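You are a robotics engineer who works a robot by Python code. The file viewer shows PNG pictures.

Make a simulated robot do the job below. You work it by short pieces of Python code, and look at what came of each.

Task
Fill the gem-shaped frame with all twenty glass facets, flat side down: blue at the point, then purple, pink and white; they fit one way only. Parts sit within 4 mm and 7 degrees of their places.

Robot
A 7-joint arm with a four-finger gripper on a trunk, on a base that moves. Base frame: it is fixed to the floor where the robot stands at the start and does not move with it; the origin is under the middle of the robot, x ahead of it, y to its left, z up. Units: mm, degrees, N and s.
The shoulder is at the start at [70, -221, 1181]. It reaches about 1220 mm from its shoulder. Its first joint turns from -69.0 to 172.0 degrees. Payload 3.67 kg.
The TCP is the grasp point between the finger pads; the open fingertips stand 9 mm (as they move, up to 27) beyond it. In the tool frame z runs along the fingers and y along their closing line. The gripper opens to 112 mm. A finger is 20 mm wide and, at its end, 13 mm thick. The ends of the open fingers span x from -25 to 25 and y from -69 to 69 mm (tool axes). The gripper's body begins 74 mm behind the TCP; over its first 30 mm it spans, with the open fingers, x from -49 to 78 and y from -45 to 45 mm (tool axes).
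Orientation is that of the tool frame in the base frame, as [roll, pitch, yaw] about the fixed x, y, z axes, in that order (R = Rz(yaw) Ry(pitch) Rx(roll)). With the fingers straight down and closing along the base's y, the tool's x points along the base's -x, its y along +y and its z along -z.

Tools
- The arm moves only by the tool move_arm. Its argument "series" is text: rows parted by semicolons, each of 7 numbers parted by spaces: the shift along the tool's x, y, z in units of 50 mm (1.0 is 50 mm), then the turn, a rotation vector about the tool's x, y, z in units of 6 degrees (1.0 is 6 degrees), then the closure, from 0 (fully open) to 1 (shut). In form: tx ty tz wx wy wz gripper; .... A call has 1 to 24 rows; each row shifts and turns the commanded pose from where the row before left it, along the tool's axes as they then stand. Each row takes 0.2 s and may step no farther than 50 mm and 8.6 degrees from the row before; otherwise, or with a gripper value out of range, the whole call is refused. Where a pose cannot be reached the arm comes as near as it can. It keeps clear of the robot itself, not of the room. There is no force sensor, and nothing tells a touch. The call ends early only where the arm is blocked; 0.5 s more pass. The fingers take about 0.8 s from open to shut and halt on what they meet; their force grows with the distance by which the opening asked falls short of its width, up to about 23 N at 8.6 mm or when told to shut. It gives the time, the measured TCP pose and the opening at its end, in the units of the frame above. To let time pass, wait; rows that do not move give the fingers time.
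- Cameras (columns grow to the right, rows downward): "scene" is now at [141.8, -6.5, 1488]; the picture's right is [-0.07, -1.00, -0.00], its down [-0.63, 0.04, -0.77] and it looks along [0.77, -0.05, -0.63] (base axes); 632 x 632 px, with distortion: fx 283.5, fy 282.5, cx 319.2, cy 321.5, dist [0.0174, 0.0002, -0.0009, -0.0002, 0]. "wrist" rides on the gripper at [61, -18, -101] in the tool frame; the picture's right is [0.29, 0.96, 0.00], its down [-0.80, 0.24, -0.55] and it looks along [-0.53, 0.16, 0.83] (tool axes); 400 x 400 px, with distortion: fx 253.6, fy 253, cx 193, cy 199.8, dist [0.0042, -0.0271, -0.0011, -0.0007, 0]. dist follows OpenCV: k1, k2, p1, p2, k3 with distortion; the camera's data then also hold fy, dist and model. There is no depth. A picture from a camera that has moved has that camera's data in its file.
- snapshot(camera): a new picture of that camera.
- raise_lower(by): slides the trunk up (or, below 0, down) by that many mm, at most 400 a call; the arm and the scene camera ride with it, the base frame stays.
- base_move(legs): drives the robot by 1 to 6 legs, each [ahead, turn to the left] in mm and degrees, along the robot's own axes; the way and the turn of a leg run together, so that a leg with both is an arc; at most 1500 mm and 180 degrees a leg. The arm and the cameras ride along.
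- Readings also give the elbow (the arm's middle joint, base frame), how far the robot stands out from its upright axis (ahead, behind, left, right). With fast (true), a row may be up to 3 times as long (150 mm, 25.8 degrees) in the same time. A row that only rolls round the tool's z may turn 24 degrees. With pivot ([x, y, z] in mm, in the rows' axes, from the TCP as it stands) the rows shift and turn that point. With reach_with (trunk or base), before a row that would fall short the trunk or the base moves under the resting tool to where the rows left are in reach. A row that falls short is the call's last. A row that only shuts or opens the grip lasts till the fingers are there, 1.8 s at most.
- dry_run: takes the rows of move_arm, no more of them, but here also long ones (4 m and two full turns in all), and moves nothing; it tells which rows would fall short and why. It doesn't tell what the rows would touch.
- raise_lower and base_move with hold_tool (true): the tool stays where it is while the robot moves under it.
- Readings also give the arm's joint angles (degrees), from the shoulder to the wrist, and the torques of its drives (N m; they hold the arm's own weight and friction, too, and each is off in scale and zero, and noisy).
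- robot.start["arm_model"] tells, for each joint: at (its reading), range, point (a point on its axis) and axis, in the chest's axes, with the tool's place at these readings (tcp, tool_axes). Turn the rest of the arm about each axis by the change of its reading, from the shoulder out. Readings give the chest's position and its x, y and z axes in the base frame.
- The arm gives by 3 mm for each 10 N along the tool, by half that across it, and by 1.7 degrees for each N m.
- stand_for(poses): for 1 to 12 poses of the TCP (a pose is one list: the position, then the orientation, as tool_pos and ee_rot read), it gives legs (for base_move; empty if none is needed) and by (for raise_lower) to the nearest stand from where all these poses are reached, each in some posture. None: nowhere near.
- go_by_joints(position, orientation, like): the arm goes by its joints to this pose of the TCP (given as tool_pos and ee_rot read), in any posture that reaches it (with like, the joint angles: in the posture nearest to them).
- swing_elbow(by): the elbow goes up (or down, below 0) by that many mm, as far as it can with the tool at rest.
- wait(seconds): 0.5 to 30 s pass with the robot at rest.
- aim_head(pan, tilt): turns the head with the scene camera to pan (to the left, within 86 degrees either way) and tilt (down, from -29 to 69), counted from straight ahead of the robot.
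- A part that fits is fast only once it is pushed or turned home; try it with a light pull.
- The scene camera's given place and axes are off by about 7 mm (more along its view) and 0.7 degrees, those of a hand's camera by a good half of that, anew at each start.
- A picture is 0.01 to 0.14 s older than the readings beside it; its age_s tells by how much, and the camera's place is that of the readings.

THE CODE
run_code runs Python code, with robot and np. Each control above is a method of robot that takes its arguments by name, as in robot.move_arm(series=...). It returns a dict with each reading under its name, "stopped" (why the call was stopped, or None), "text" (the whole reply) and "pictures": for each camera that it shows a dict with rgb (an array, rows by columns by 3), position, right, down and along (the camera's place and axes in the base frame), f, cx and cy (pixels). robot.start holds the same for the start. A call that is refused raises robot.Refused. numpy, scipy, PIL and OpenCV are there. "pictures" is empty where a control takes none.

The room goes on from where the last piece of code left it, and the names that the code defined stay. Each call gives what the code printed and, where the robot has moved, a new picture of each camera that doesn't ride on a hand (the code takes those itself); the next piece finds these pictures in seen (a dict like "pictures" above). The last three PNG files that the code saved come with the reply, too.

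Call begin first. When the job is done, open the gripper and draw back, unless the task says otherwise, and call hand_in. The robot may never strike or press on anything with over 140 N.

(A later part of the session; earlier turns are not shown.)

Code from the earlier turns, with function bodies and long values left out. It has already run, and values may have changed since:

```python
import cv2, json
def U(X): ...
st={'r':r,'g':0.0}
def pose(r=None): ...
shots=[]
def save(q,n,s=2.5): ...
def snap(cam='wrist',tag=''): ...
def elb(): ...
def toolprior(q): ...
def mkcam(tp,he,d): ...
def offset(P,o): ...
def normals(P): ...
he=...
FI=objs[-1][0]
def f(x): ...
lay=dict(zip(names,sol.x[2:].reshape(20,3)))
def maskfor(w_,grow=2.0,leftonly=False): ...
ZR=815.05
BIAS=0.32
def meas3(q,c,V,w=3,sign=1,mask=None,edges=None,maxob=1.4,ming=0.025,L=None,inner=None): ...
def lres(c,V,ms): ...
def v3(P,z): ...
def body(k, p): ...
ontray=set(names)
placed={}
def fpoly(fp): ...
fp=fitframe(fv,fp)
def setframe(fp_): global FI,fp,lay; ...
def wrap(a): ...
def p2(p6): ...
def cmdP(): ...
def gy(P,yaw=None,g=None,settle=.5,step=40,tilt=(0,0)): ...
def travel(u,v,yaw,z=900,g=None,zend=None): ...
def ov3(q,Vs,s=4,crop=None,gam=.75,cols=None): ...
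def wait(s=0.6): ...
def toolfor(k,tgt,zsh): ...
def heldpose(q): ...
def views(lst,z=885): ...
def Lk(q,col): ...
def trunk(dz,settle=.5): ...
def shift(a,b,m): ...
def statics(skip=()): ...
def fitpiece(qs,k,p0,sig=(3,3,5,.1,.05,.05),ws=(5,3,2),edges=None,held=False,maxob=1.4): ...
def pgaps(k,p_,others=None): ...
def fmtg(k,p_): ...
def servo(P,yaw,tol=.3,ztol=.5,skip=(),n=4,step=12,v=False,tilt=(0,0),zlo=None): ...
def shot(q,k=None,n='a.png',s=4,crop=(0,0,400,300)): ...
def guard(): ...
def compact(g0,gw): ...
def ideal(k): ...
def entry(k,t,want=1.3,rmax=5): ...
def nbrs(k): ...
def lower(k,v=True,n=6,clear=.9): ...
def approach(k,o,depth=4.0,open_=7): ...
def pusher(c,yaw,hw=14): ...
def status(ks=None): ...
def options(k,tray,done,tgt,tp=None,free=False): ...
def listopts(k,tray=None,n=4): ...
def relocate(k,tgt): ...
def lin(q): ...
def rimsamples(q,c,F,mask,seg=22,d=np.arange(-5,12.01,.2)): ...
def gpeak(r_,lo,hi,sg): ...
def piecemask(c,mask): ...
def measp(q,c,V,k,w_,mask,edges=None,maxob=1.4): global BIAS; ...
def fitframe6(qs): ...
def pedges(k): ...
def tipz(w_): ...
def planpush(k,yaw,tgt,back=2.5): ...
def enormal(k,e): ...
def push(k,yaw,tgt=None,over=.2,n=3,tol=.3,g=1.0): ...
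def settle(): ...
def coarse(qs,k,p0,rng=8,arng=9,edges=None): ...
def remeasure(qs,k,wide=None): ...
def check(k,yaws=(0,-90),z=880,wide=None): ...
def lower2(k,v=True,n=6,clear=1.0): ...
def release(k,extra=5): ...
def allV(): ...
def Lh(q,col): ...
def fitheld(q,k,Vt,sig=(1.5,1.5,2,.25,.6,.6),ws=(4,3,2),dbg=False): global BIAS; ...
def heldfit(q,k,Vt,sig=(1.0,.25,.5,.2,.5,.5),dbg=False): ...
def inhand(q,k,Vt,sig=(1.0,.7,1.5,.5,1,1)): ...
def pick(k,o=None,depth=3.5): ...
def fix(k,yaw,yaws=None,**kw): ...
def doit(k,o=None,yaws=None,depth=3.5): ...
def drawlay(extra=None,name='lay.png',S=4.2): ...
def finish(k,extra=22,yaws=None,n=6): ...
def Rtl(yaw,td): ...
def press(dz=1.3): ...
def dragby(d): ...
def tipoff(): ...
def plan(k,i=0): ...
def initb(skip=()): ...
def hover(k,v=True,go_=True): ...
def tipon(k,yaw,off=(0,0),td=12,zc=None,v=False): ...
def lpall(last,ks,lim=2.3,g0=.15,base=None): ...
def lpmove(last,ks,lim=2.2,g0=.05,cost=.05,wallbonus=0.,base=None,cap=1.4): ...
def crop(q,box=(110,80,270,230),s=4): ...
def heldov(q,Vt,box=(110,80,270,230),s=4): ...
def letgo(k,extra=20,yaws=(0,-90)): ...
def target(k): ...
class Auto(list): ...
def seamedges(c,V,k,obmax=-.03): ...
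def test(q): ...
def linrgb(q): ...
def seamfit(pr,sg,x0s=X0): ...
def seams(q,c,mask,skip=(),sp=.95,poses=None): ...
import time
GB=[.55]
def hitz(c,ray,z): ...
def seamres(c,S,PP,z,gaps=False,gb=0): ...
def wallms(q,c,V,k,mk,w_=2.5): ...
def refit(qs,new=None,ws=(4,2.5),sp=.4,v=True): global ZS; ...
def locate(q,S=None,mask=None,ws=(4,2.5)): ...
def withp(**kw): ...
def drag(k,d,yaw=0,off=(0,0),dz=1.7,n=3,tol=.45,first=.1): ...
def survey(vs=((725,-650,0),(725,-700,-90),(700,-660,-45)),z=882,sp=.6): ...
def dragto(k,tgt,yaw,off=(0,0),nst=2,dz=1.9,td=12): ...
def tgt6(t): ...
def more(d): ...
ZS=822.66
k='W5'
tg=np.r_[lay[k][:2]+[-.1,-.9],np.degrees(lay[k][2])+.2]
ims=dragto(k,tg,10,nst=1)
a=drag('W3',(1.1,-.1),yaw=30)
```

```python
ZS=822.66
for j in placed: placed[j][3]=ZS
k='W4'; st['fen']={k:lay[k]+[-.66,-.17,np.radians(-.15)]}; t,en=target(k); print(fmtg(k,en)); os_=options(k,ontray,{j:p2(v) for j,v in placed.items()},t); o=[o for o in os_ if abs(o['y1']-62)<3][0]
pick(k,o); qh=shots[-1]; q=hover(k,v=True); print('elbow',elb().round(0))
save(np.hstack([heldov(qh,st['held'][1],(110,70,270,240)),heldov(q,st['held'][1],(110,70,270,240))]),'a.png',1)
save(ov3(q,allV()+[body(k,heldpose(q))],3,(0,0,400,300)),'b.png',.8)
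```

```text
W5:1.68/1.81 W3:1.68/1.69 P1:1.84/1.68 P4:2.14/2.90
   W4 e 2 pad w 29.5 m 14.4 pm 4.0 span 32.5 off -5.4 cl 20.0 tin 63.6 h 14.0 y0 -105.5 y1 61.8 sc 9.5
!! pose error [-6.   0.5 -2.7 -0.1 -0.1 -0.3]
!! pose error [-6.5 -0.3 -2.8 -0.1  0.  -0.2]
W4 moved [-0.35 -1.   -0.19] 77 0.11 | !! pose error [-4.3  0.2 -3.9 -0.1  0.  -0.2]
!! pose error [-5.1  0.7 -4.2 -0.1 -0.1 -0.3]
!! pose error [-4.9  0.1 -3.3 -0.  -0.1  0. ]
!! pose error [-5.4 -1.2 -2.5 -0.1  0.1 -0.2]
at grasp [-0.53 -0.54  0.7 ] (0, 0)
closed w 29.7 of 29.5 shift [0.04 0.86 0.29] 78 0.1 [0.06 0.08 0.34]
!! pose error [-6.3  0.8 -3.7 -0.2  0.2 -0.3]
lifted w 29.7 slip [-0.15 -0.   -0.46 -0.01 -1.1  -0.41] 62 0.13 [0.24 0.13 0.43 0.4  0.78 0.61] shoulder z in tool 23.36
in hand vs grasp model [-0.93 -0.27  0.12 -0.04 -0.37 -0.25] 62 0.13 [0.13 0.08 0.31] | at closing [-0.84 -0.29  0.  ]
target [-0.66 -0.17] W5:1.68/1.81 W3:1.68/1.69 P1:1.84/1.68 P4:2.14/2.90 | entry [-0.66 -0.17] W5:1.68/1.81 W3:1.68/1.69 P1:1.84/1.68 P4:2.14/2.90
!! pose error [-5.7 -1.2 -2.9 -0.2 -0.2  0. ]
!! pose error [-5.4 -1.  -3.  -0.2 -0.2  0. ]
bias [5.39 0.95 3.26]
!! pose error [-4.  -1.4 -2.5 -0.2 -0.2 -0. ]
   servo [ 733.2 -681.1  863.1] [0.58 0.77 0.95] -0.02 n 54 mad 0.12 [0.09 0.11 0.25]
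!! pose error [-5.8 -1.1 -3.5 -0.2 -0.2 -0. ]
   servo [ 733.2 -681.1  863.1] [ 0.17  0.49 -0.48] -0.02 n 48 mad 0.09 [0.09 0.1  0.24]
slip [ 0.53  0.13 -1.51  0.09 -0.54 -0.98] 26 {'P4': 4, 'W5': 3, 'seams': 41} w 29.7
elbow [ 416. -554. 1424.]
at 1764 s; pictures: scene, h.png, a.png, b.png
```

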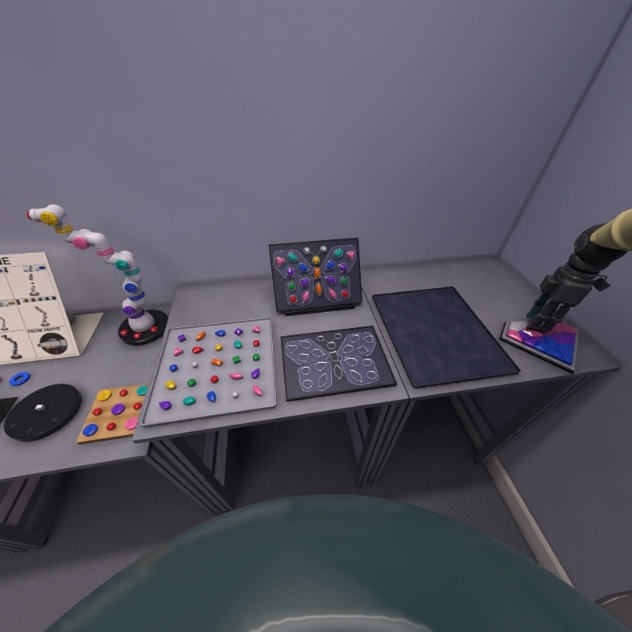

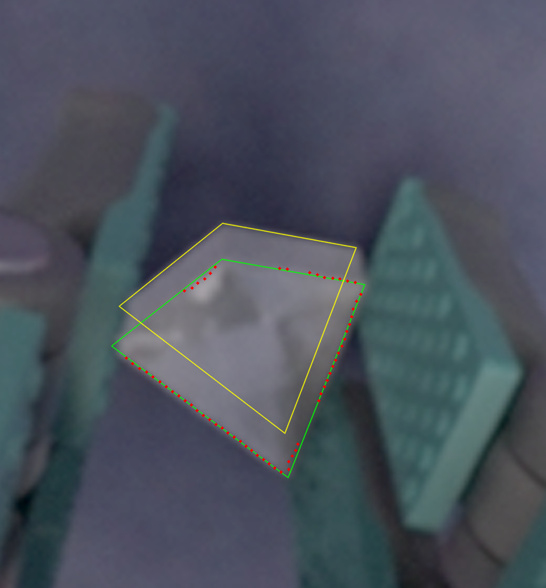

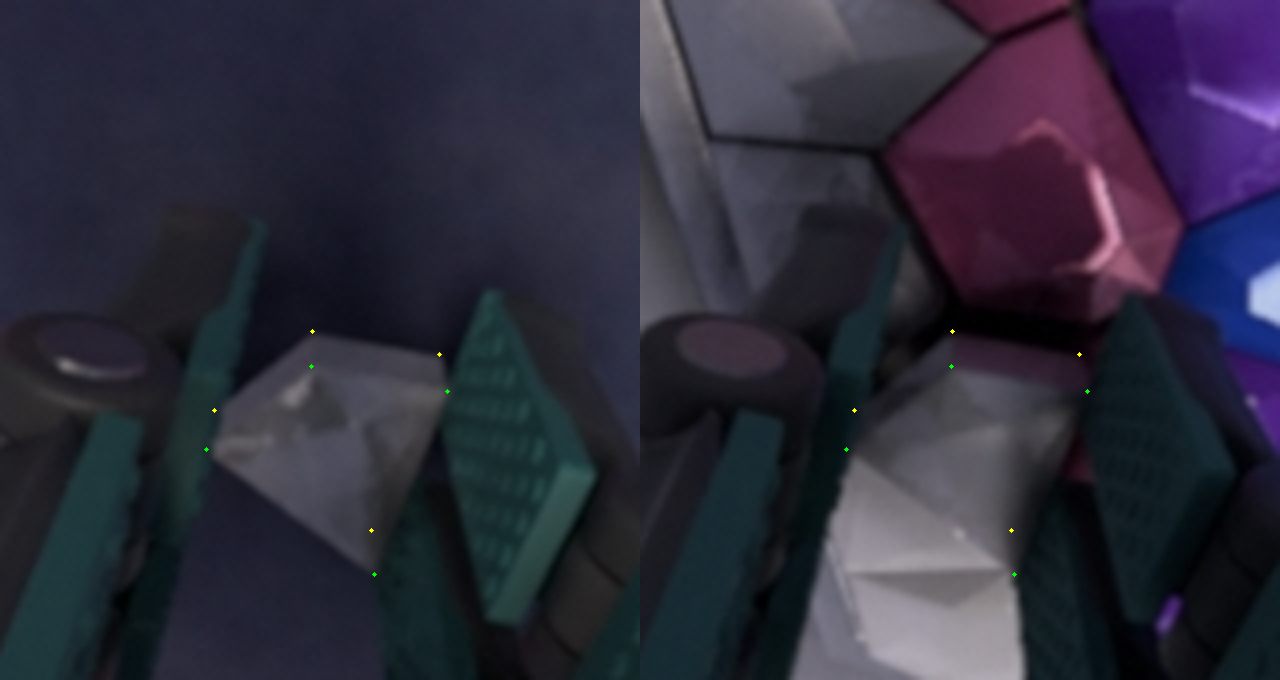

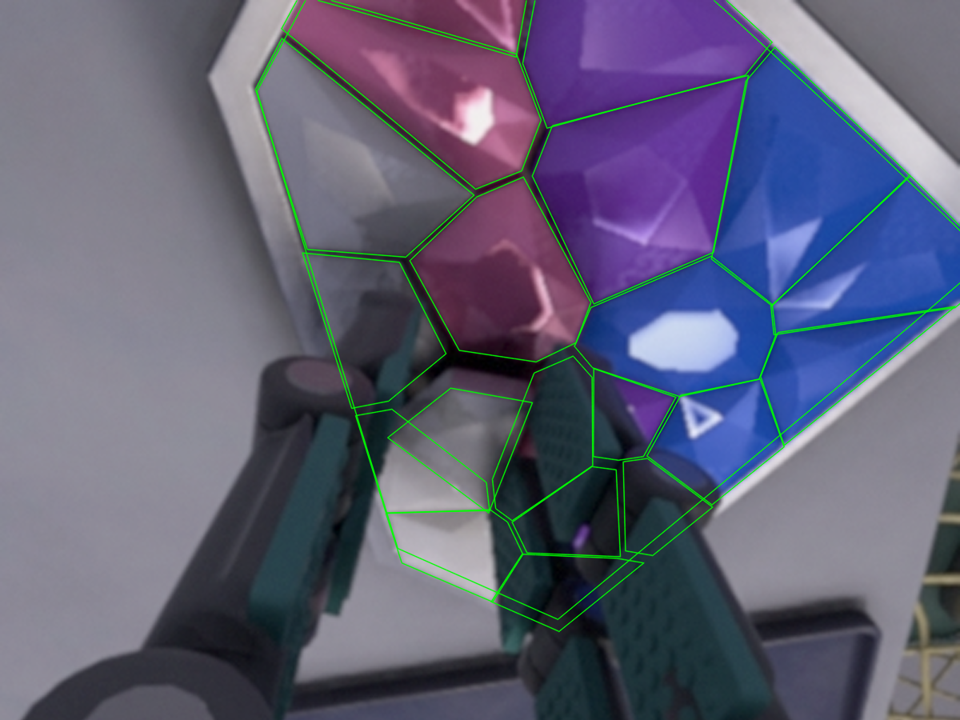

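```python
q0=shots[-1]; q,ok=lower2(k,n=5); print(ok)
save(np.hstack([heldov(q0,st['held'][1],(110,70,270,240)),heldov(q,st['held'][1],(110,70,270,240))]),'a.png',1)
```

```text
obstacle 14 drop 6.9
!! pose error [-4.9 -0.9 -3.  -0.2 -0.2 -0. ]
   servo [ 733.2 -681.1  859.4] [-0.21  0.06 -0.23] -0.06 n 44 mad 0.12 [0.09 0.11 0.22]
!! pose error [-5.2 -0.7 -3.6 -0.2 -0.2 -0. ]
in mouth [ 0.03 -0.09 -0.34] slip [ 0.27  0.37  0.13 -0.18 -0.49  0.24] W5:1.48/1.62 W3:1.69/1.70 P1:2.00/1.86 P4:2.03/2.80
True
at 1767 s; pictures: scene, a.png
```

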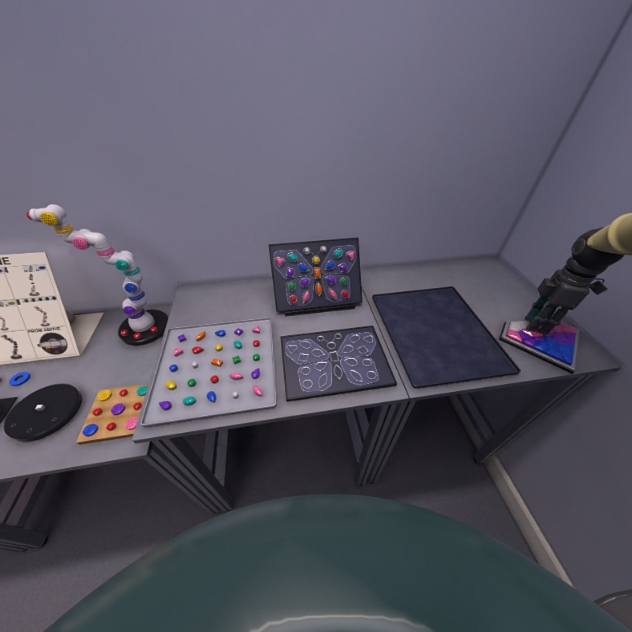

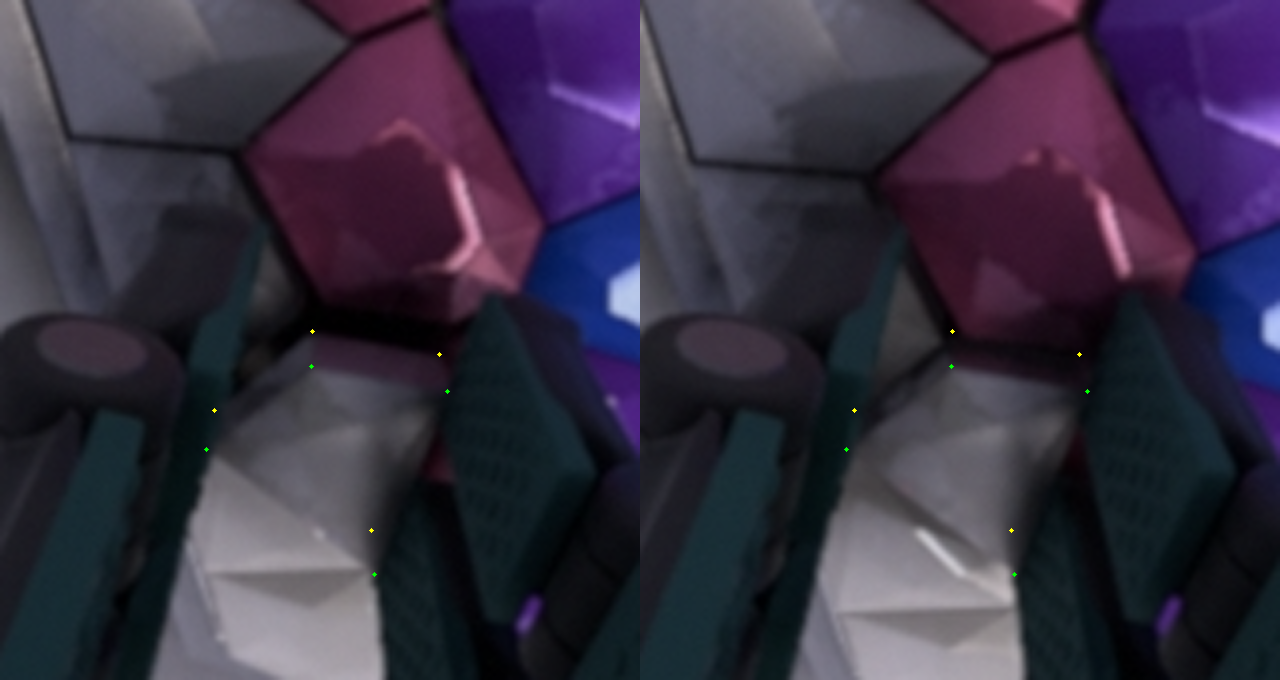

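```python
release(k,extra=20)
qs=[]
for u,v,y in ((735,-690,40),(735,-690,-20),(735,-705,-90)): travel(u,v,y,z=882,g=0.0); qs.append(snap(tag='view'))
st['qs']=qs
save(np.vstack([cv2.resize(q['rgb'][:250],None,fx=3,fy=3,interpolation=cv2.INTER_CUBIC) for q in qs[1:]]),'a.png',1)
```

```text
tool at opening [-0.85  0.72 -0.23]
!! pose error [-6.5 -0.6 -1.6 -0.3  0.   0. ]
!! pose error [-6.8 -3.3 -4.  -0.1 -0.3  0. ]
!! pose error [-7.1  0.1 -1.  -0.1 -0.   0.1]
at 1778 s; pictures: scene, a.png
```

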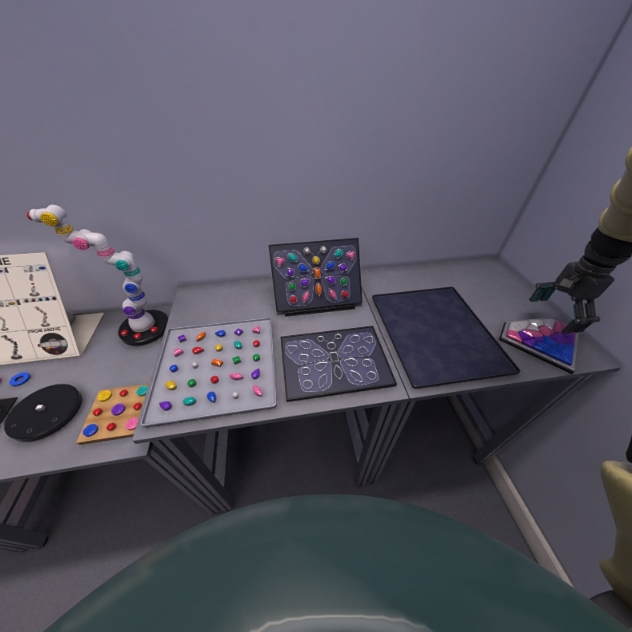

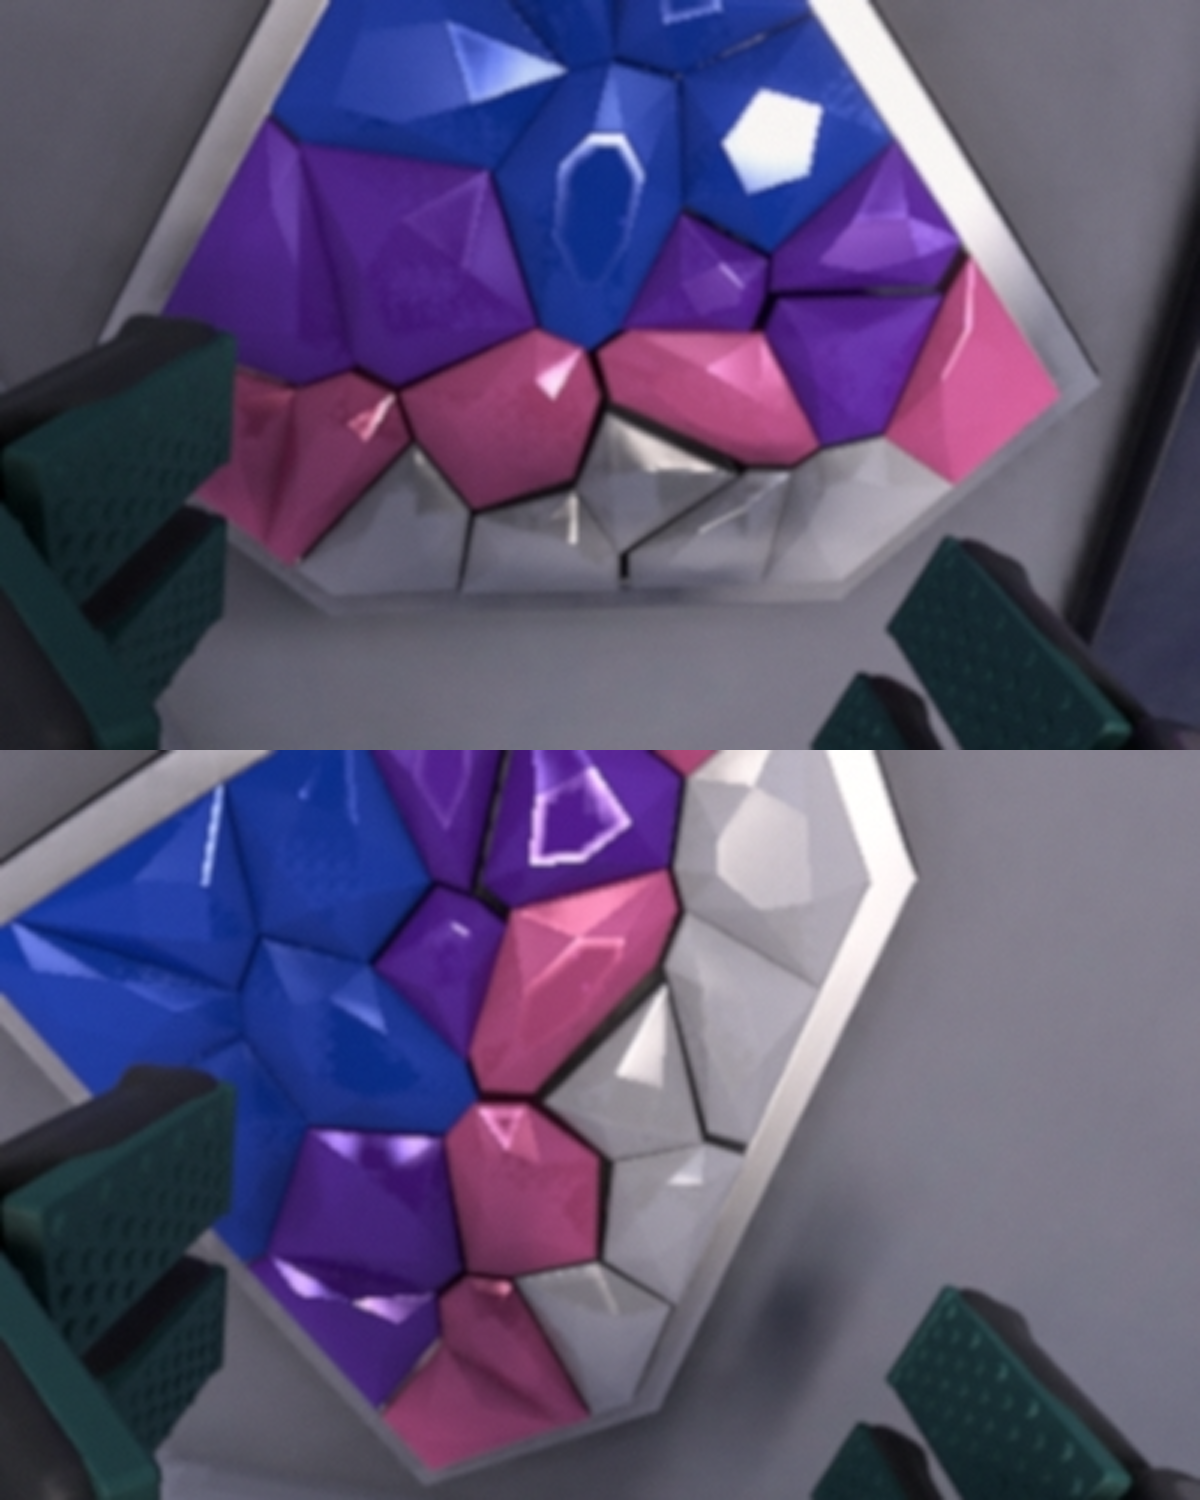

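```python
e=pose()[0]-st['C'][0]; print(e.round(1))
```

```text
[-6.2 -3.5 -1. ]
at 1778 s; pictures: none, as the robot has not moved
```

```python
st['C']=(st['C'][0]+np.array([-4.5,-1.2,-2.0]),st['C'][1])
VS=((700,-660,-90),(670,-680,-120),(700,-715,-60),(690,-680,0),(740,-660,10),(715,-690,60),(680,-660,100))
def tour(vs=VS,z=885):
    qs=[]
    for u,v,y in vs:
        assert v+min(-100*np.sin(np.radians(y))-40*abs(np.cos(np.radians(y))),-110*abs(np.cos(np.radians(y)))-30)>-838,(u,v,y)
        travel(u,v,y,z=z,g=0.0); qs.append(snap(tag='view'))
    return qs
qs=tour(); st['fq']=qs
save(np.vstack([np.hstack([q['rgb'][:270] for q in qs[:4]]),np.hstack([q['rgb'][:270] for q in qs[4:]+[st['qs'][1]]])]),'a.png',1.2)
```

```text
at 1799 s; pictures: scene, a.png
```

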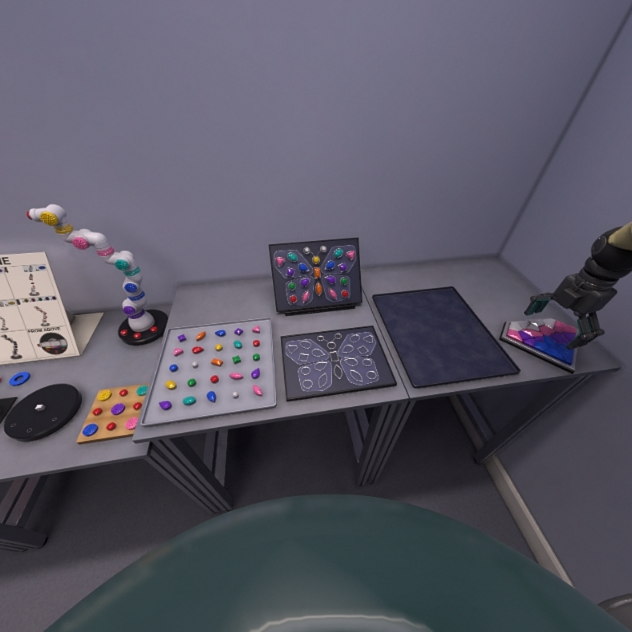

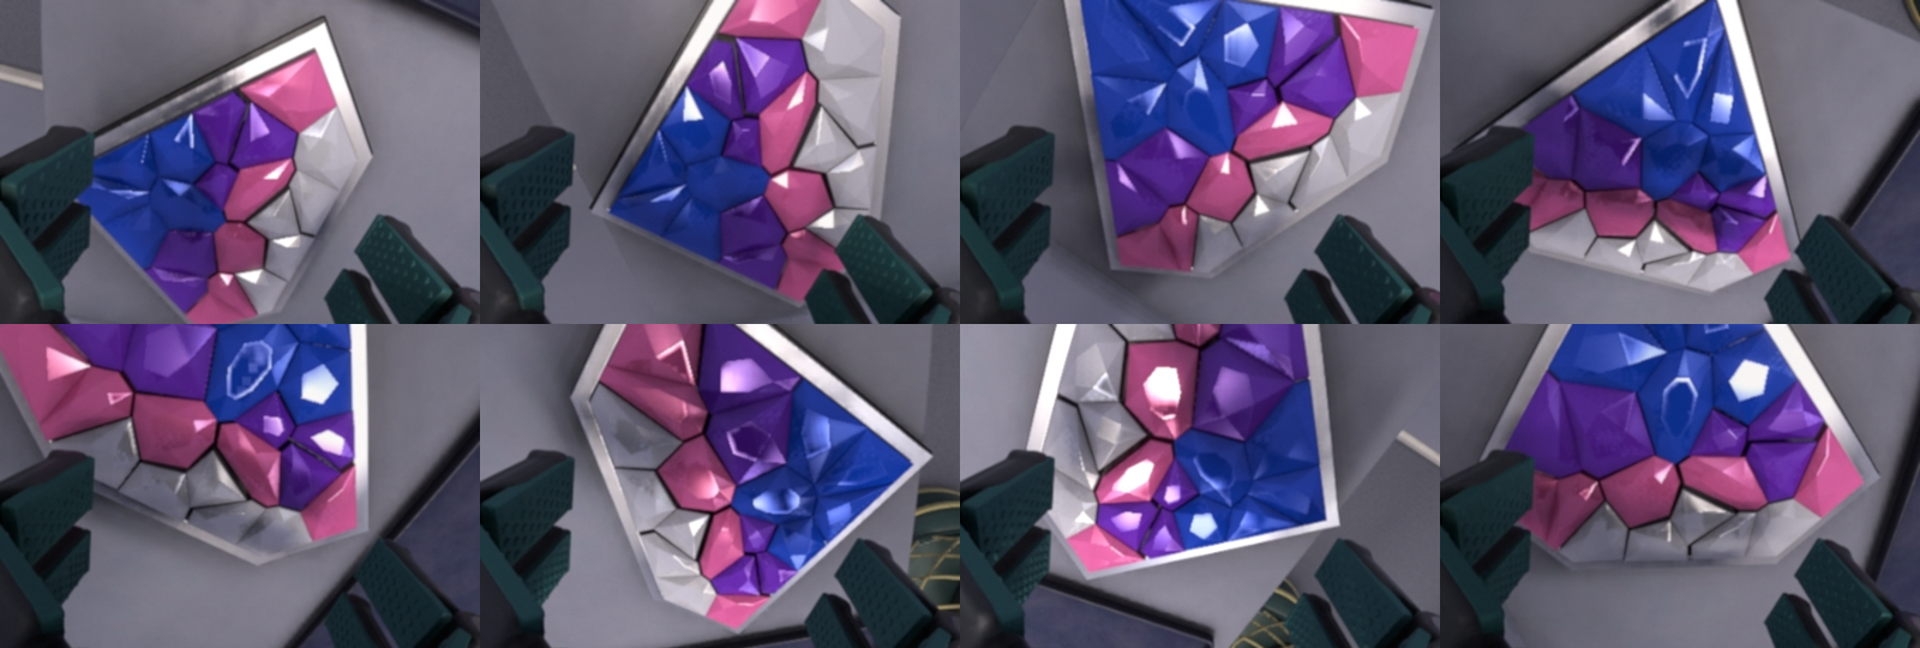

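```python
placed['W4']=np.r_[lay['W4'][:2]+[0.,-1.2],np.degrees(lay['W4'][2]),ZS,0,0]
allq=st['fq']+st['qs']
for q in allq: locate(q,statics(('W4',)))
def rimms(q,c,V,mk,w_=3):
    global BIAS
    BIAS=0.
    try: return meas3(q,c,V,w_,1,mk,None,L=lin(q),ming=.035,maxob=1.3)
    finally: BIAS=.32
for q in allq:
    V=v3(offset(FI,7.0),ZR); ms=rimms(q,q['c'],V,maskfor(q['w']),6); out=[]
    for e,ry,_ in ms:
        X=hitz(q['c'],ry,ZR)[:,:2]; n=normals(FI)[e]; d=(X-FI[e])@n; ob=(q['c'][0][:2]-FI[e])@n/(q['c'][0][2]-ZR); out.append('e%d n%d %.2f(%.2f) ob%.1f'%(e,len(d),np.median(d),np.median(abs(d-np.median(d))),ob))
    print(q['fit'],'; '.join(out))
```

```text
(65, 0.18, array([0.09, 0.12, 0.22])) e0 n60 7.01(0.18) ob0.1; e2 n12 6.72(1.32) ob-1.0; e3 n36 2.38(1.37) ob-0.5; e4 n49 7.07(0.04) ob-0.2
(61, 0.14, array([0.08, 0.11, 0.22])) e0 n60 7.19(0.17) ob-0.0; e3 n65 8.41(0.07) ob-0.5; e4 n3 7.29(0.05) ob-0.3
(63, 0.14, array([0.09, 0.08, 0.2 ])) e1 n42 8.73(0.42) ob-0.3; e2 n1 3.42(0.00) ob-0.8; e3 n40 8.56(0.03) ob-0.7; e4 n42 7.68(0.02) ob-0.6
(60, 0.17, array([0.12, 0.08, 0.21])) e0 n61 7.24(0.04) ob-0.1; e1 n45 8.17(0.21) ob-0.0; e3 n73 4.18(0.41) ob-0.8; e4 n26 4.94(0.05) ob-0.9
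(48, 0.11, array([0.09, 0.08, 0.23])) e0 n49 7.31(0.06) ob-0.3; e2 n17 9.51(0.06) ob-0.6; e3 n38 8.38(0.05) ob-0.5; e4 n17 7.54(0.07) ob-0.6
(63, 0.18, array([0.07, 0.11, 0.22])) e0 n76 7.80(0.05) ob-0.7; e1 n51 8.15(0.08) ob-0.1; e2 n23 8.60(0.08) ob-0.2; e3 n51 8.28(0.04) ob-0.4; e4 n37 4.63(0.13) ob-0.8
(54, 0.18, array([0.08, 0.1 , 0.22])) e0 n80 7.59(0.07) ob-0.6; e1 n49 8.38(0.16) ob-0.3; e3 n34 7.88(0.04) ob-0.3; e4 n19 7.56(0.07) ob-0.6
(62, 0.17, array([0.08, 0.1 , 0.21])) e0 n45 7.66(0.04) ob-0.6; e1 n13 8.16(0.02) ob-0.1; e2 n23 8.84(0.09) ob-0.3; e3 n43 8.20(0.04) ob-0.4; e4 n35 4.14(0.10) ob-0.8
(61, 0.1, array([0.08, 0.07, 0.19])) e0 n42 7.23(0.06) ob-0.2; e1 n28 8.72(0.11) ob-0.2; e3 n3 2.55(0.06) ob-0.6; e4 n29 3.68(0.07) ob-0.7
(57, 0.16, array([0.08, 0.1 , 0.23])) e0 n13 7.42(0.01) ob-0.2; e1 n5 9.11(0.05) ob-0.7; e3 n77 8.31(0.15) ob-0.3; e4 n12 7.28(0.03) ob-0.3
at 1799 s; pictures: none, as the robot has not moved
```

```python
RW=[7.9]
def seamres3(c,S,PP,gb):
    if not S: return np.zeros(0)
    D=np.concatenate([s['ray'] for s in S])@c[1].T; ds=[]
    for kk,ee in (('k','e'),('j','f')):
        a=np.array([PP[s[kk]][s[ee]] for s in S]); b=np.array([PP[s[kk]][(s[ee]+1)%len(PP[s[kk]])] for s in S]); X0_=np.array([s['X'] for s in S])
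        t=(b-a); L=np.linalg.norm(t[:,:2],axis=1); t=t/L[:,None]; z=a[:,2]+t[:,2]*((X0_-a)[:,:2]*t[:,:2]).sum(1)
        X=c[0]+D*((z-c[0][2])/D[:,2])[:,None]; ds.append((X-a)[:,0]*t[:,1]-(X-a)[:,1]*t[:,0])
    sd_=np.array([np.hypot(s['sd'],.15) for s in S])
    return np.r_[(ds[0]-ds[1])/2/sd_,(ds[0]+ds[1]+gb-np.array([s['g'] for s in S]))/(sd_*1.5+.25)]*.4
def final(qs,free=False,sp=1.0,its=2,apply=True):
    ks=list(placed); n=len(qs); tps=[toolprior(q) for q in qs]; m_=6*len(ks); o_=6+m_
    x0=np.r_[fp,RW[0],ZR,GB[0],np.concatenate([placed[k] for k in ks]),np.zeros(6*n)]; x=x0.copy()
    for i,q in enumerate(qs): x[o_+6*i:o_+6*i+6]=q['d']
    pw=np.r_[1/2,1/2,1/.5,1/.5,1/.5,1/.1,np.tile([1/sp,1/sp,1/(sp*1.7)]+([1/1.5,1/4,1/4] if free else [1/.02,1/.02,1/.02]),len(ks)),np.tile([1/.6]*3+[1/.05]*3,n)]
    cache={}
    def bd(k,p_):
        key=(k,p_.tobytes())
        if key not in cache: cache[key]=body(k,p_)
        return cache[key]
    def rim(x):
        key=x[:5].tobytes()
        if key not in cache: cache[key]=v3(offset(fpoly(x[:3]),x[3]),x[4])
        return cache[key]
    PS=lambda x:{k:x[6+6*j:12+6*j] for j,k in enumerate(ks)}
    for it in range(its):
        M=[]
        for i,q in enumerate(qs):
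            c=mkcam(tps[i],he,x[o_+6*i:o_+6*i+6]); mk=maskfor(q['w']); ps=PS(x)
            M.append((rimms(q,c,rim(x),mk,3),{k:wallms(q,c,bd(k,ps[k]),k,mk) for k in ks},seams(q,c,mk,poses=ps)))
        def fv(x,i):
            Vs={k:bd(k,p_) for k,p_ in PS(x).items()}; c=mkcam(tps[i],he,x[o_+6*i:o_+6*i+6]); rm,wm,S=M[i]
            return np.concatenate([lres(c,rim(x),rm)*.25]+[lres(c,Vs[k],ms)*.15 for k,ms in wm.items() if ms]+[seamres3(c,S,Vs,x[5])])
        for g_ in range(2):
            H=np.diag(pw**2); b=pw**2*(x-x0); R_=[]
            for i in range(n):
                r0=fv(x,i); idx=[a for a in range(o_) if pw[a]<40]+list(range(o_+6*i,o_+6*i+6)); J=np.zeros((len(r0),len(x)))
                for a in idx: xx=x.copy(); xx[a]+=1e-3; J[:,a]=(fv(xx,i)-r0)/1e-3
                wt=1/(1+(r0/.5)**2)/.25; H+=J.T@(J*wt[:,None]); b+=J.T@(wt*r0); R_.append(r0)
            x=x-np.linalg.solve(H,b)
    sd_=np.sqrt(np.diag(np.linalg.inv(H))); r=np.concatenate(R_)
    print('n',len(r),'mad %.2f'%np.median(abs(r)),'frame',(x-x0)[:3].round(2),sd_[:3].round(2),'rim %.2f z %.2f gb %.2f'%tuple(x[3:6]))
    if apply:
        setframe(x[:3]); RW[0]=x[3]; GB[0]=x[5]
        for j,k in enumerate(ks): placed[k]=np.r_[x[6+6*j:9+6*j],ZS,0,0]
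        for i,q in enumerate(qs): q['d']=x[o_+6*i:o_+6*i+6]; q['c']=mkcam(tps[i],he,q['d'])
    for j,k in enumerate(ks):
        p_=x[6+6*j:12+6*j]; d=p_[:2]-lay[k][:2]; s=sd_[6+6*j:12+6*j]
        print('%s (%5.1f,%5.1f) =%.1f mm %5.1f° ±%.1f'%(k,d[0],d[1],np.linalg.norm(d),wrap(p_[2]-np.degrees(lay[k][2])),s[:2].max()),('dz %5.1f±%.1f tilt %5.1f %5.1f ±%.1f'%(p_[3]-ZS,s[3],p_[4],p_[5],s[4:].max()) if free else ''))
t0=time.time(); final(allq); print(time.time()-t0)
```

```text
n 3928 mad 0.06 frame [-0.1  -0.81 -0.08] [0.16 0.16 0.06] rim 7.76 z 816.00 gb 0.51
B4 ( -0.3,  0.3) =0.5 mm  -0.4° ±0.2 
B5 ( -0.9, -0.7) =1.1 mm  -0.8° ±0.2 
B1 ( -1.1,  0.7) =1.3 mm   0.0° ±0.2 
B3 ( -1.3, -0.5) =1.4 mm   0.1° ±0.2 
B2 ( -1.5, -1.5) =2.1 mm  -0.8° ±0.2 
V1 ( -1.2, -1.3) =1.8 mm  -1.0° ±0.2 
V2 ( -1.9, -1.2) =2.3 mm  -0.7° ±0.2 
V4 ( -2.2, -0.5) =2.3 mm  -0.3° ±0.2 
V3 ( -0.8,  0.3) =0.9 mm  -0.2° ±0.2 
V5 ( -1.0,  1.0) =1.4 mm   0.5° ±0.2 
P3 (  0.1,  0.5) =0.5 mm  -0.4° ±0.2 
P2 ( -0.4, -0.2) =0.5 mm   0.6° ±0.2 
P5 ( -0.6, -1.2) =1.4 mm   0.7° ±0.2 
P4 ( -1.9, -0.5) =1.9 mm   2.0° ±0.2 
P1 ( -1.4,  1.2) =1.9 mm  -0.4° ±0.2 
W2 ( -0.8, -0.0) =0.8 mm   0.9° ±0.2 
W1 ( -0.6,  1.1) =1.2 mm   0.9° ±0.2 
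W3 ( -0.3,  1.9) =1.9 mm   0.3° ±0.2 
W5 (  0.1,  0.2) =0.2 mm  -0.2° ±0.2 
W4 (  0.6, -0.1) =0.6 mm  -1.4° ±0.2 
14.037333011627197
at 1799 s; pictures: none, as the robot has not moved
```

```python
final(allq,free=True,its=1,apply=False)
save(np.vstack([ov3(q,[v3(offset(FI,RW[0]),ZR)]+[body(j,p_) for j,p_ in placed.items()],3,(0,0,400,270)) for q in (allq[2],allq[5])]),'a.png',.9)
```

```text
n 3955 mad 0.06 frame [-0.05 -0.02 -0.  ] [0.16 0.16 0.06] rim 7.91 z 815.45 gb 0.44
B4 ( -0.5,  0.3) =0.6 mm  -0.3° ±0.2 dz  -0.4±0.4 tilt  -0.9  -1.5 ±1.6
B5 ( -1.1, -0.4) =1.2 mm  -0.8° ±0.2 dz  -1.1±0.4 tilt  -2.3  -2.7 ±1.5
B1 ( -1.2,  0.8) =1.5 mm   0.1° ±0.2 dz  -0.3±0.4 tilt  -0.9   0.8 ±1.5
B3 ( -1.4, -0.5) =1.5 mm   0.1° ±0.2 dz  -0.4±0.3 tilt   0.5   0.2 ±1.2
B2 ( -1.6, -1.3) =2.0 mm  -1.0° ±0.2 dz  -0.8±0.4 tilt  -1.4  -1.8 ±1.6
V1 ( -1.2, -1.3) =1.8 mm  -1.0° ±0.2 dz  -0.7±0.4 tilt   1.2  -0.9 ±2.2
V2 ( -2.0, -1.1) =2.3 mm  -0.7° ±0.2 dz  -0.8±0.4 tilt   0.4  -4.8 ±2.0
V4 ( -2.3, -0.6) =2.4 mm  -0.3° ±0.2 dz  -0.6±0.3 tilt  -0.4  -0.3 ±1.0
V3 ( -1.0,  0.2) =1.0 mm  -0.0° ±0.2 dz  -0.3±0.4 tilt   0.4  -1.6 ±1.1
V5 ( -1.0,  1.1) =1.5 mm   0.5° ±0.2 dz  -0.4±0.3 tilt   0.1  -0.3 ±0.9
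P3 (  0.1,  0.7) =0.7 mm  -0.2° ±0.2 dz  -0.7±0.3 tilt  -1.0   0.6 ±0.9
P2 ( -0.4, -0.5) =0.6 mm   0.8° ±0.3 dz  -0.7±0.5 tilt  -0.0  -0.5 ±1.2
P5 ( -0.6, -1.3) =1.5 mm   0.7° ±0.2 dz  -0.7±0.3 tilt   0.5   0.5 ±1.3
P4 ( -1.8, -0.5) =1.9 mm   2.0° ±0.2 dz  -0.6±0.3 tilt  -0.2  -0.0 ±0.7
P1 ( -1.4,  1.3) =1.9 mm  -0.4° ±0.2 dz  -0.5±0.3 tilt  -0.5  -0.6 ±1.3
W2 ( -0.7, -0.1) =0.7 mm   0.8° ±0.2 dz  -0.4±0.4 tilt  -0.3   0.1 ±1.1
W1 ( -0.6,  1.1) =1.3 mm   0.9° ±0.2 dz  -0.1±0.4 tilt  -0.5  -0.9 ±1.3
W3 ( -0.3,  1.9) =1.9 mm   0.6° ±0.2 dz  -0.3±0.3 tilt   0.6  -0.2 ±1.4
W5 (  0.1,  0.2) =0.2 mm  -0.2° ±0.2 dz  -0.5±0.3 tilt  -0.1   0.7 ±1.6
W4 (  0.6, -0.1) =0.6 mm  -1.5° ±0.2 dz  -0.5±0.3 tilt   0.0   0.2 ±0.9
at 1799 s; pictures: a.png
```

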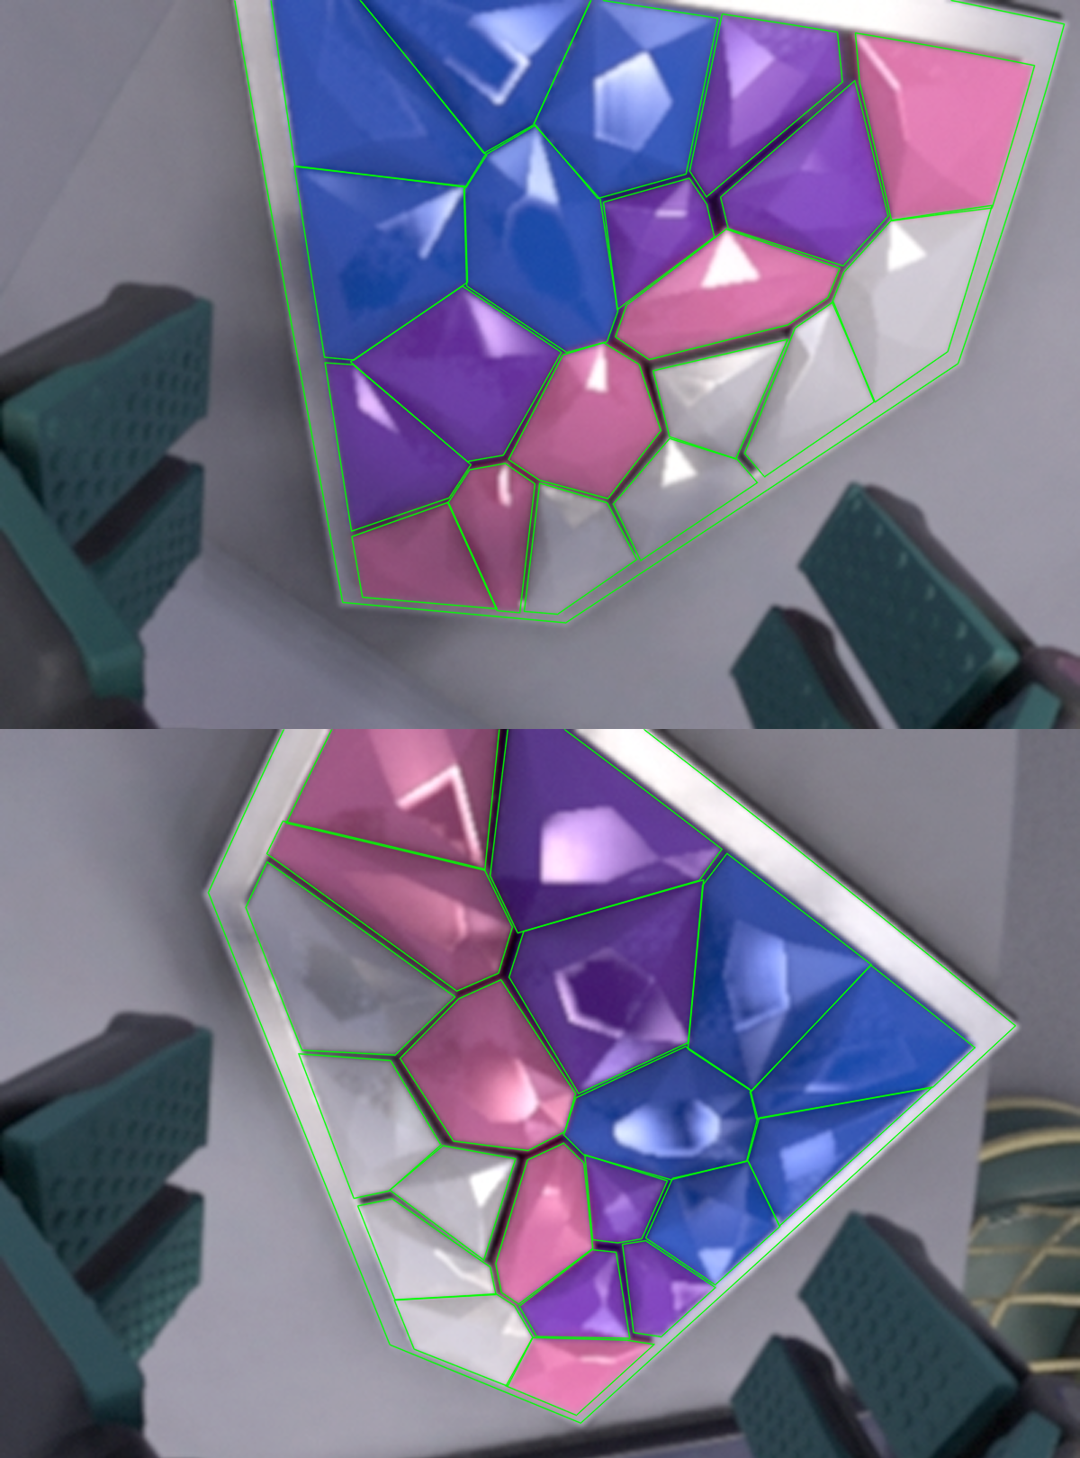

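```python
P=cmdP(); gy([P[0],P[1],960],step=20,settle=0); gy([690,-600,970],20,g=0.0,step=30,settle=0); gy([690,-640,970],-20,step=30); qa=snap(tag='last')
gy([560,-480,1030],0,step=30); wait(2); print(st['r']['width'],U(pose()[0]).round(0),elb().round(0),st['r']['stopped'])
s=robot.snapshot(camera='scene')['pictures']['scene']['rgb']
save(np.hstack([cv2.resize(qa['rgb'][:270,40:360],(960,810),interpolation=cv2.INTER_CUBIC),cv2.resize(s[250:412,440:632],(960,810),interpolation=cv2.INTER_CUBIC)]),'a.png',1)
```

```text
112.1 [ 559. -482. 1029.] [ 364. -219. 1604.] None
at 1810 s; pictures: scene, a.png
```

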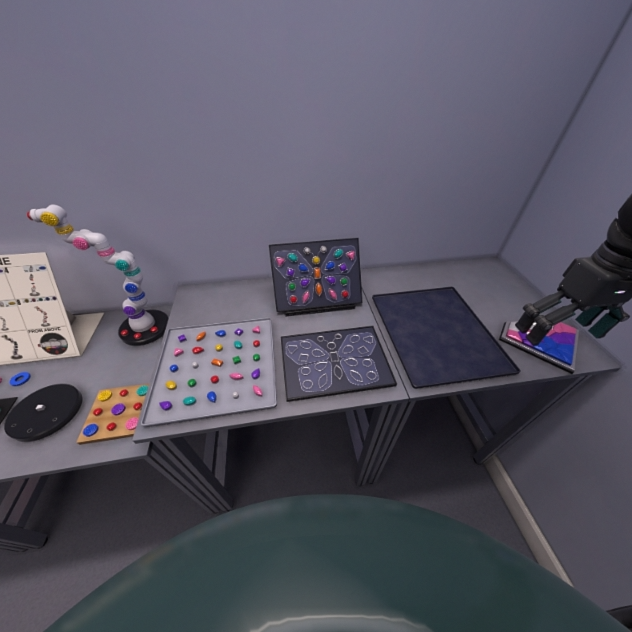

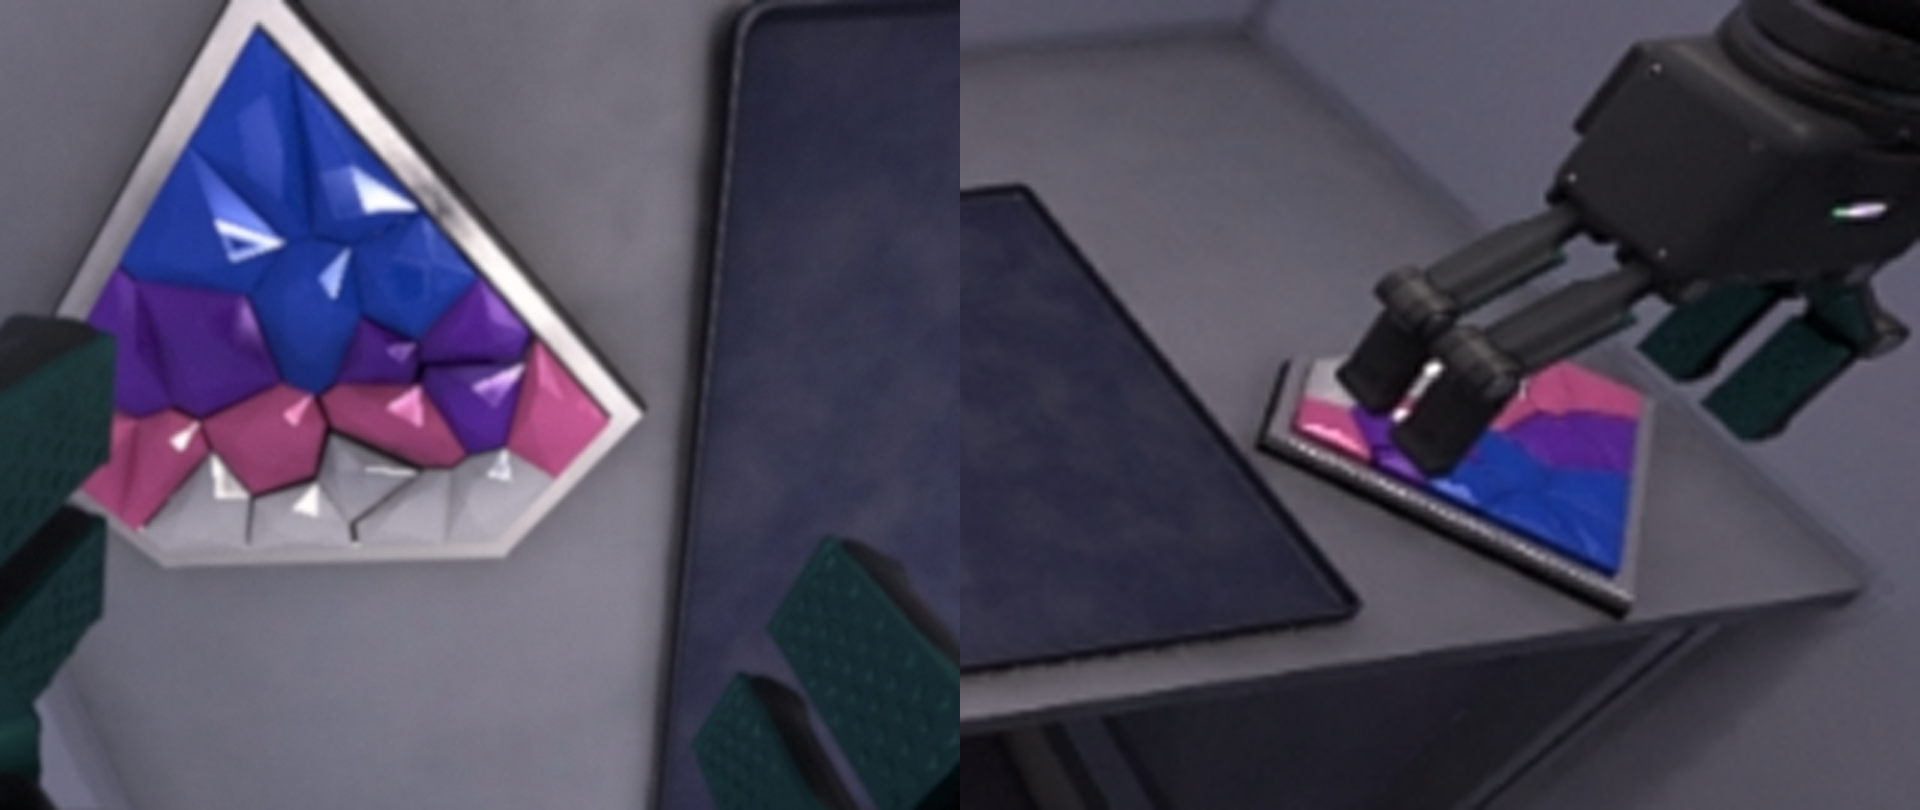

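Request:
hand_in()

```text
Handed in.
```

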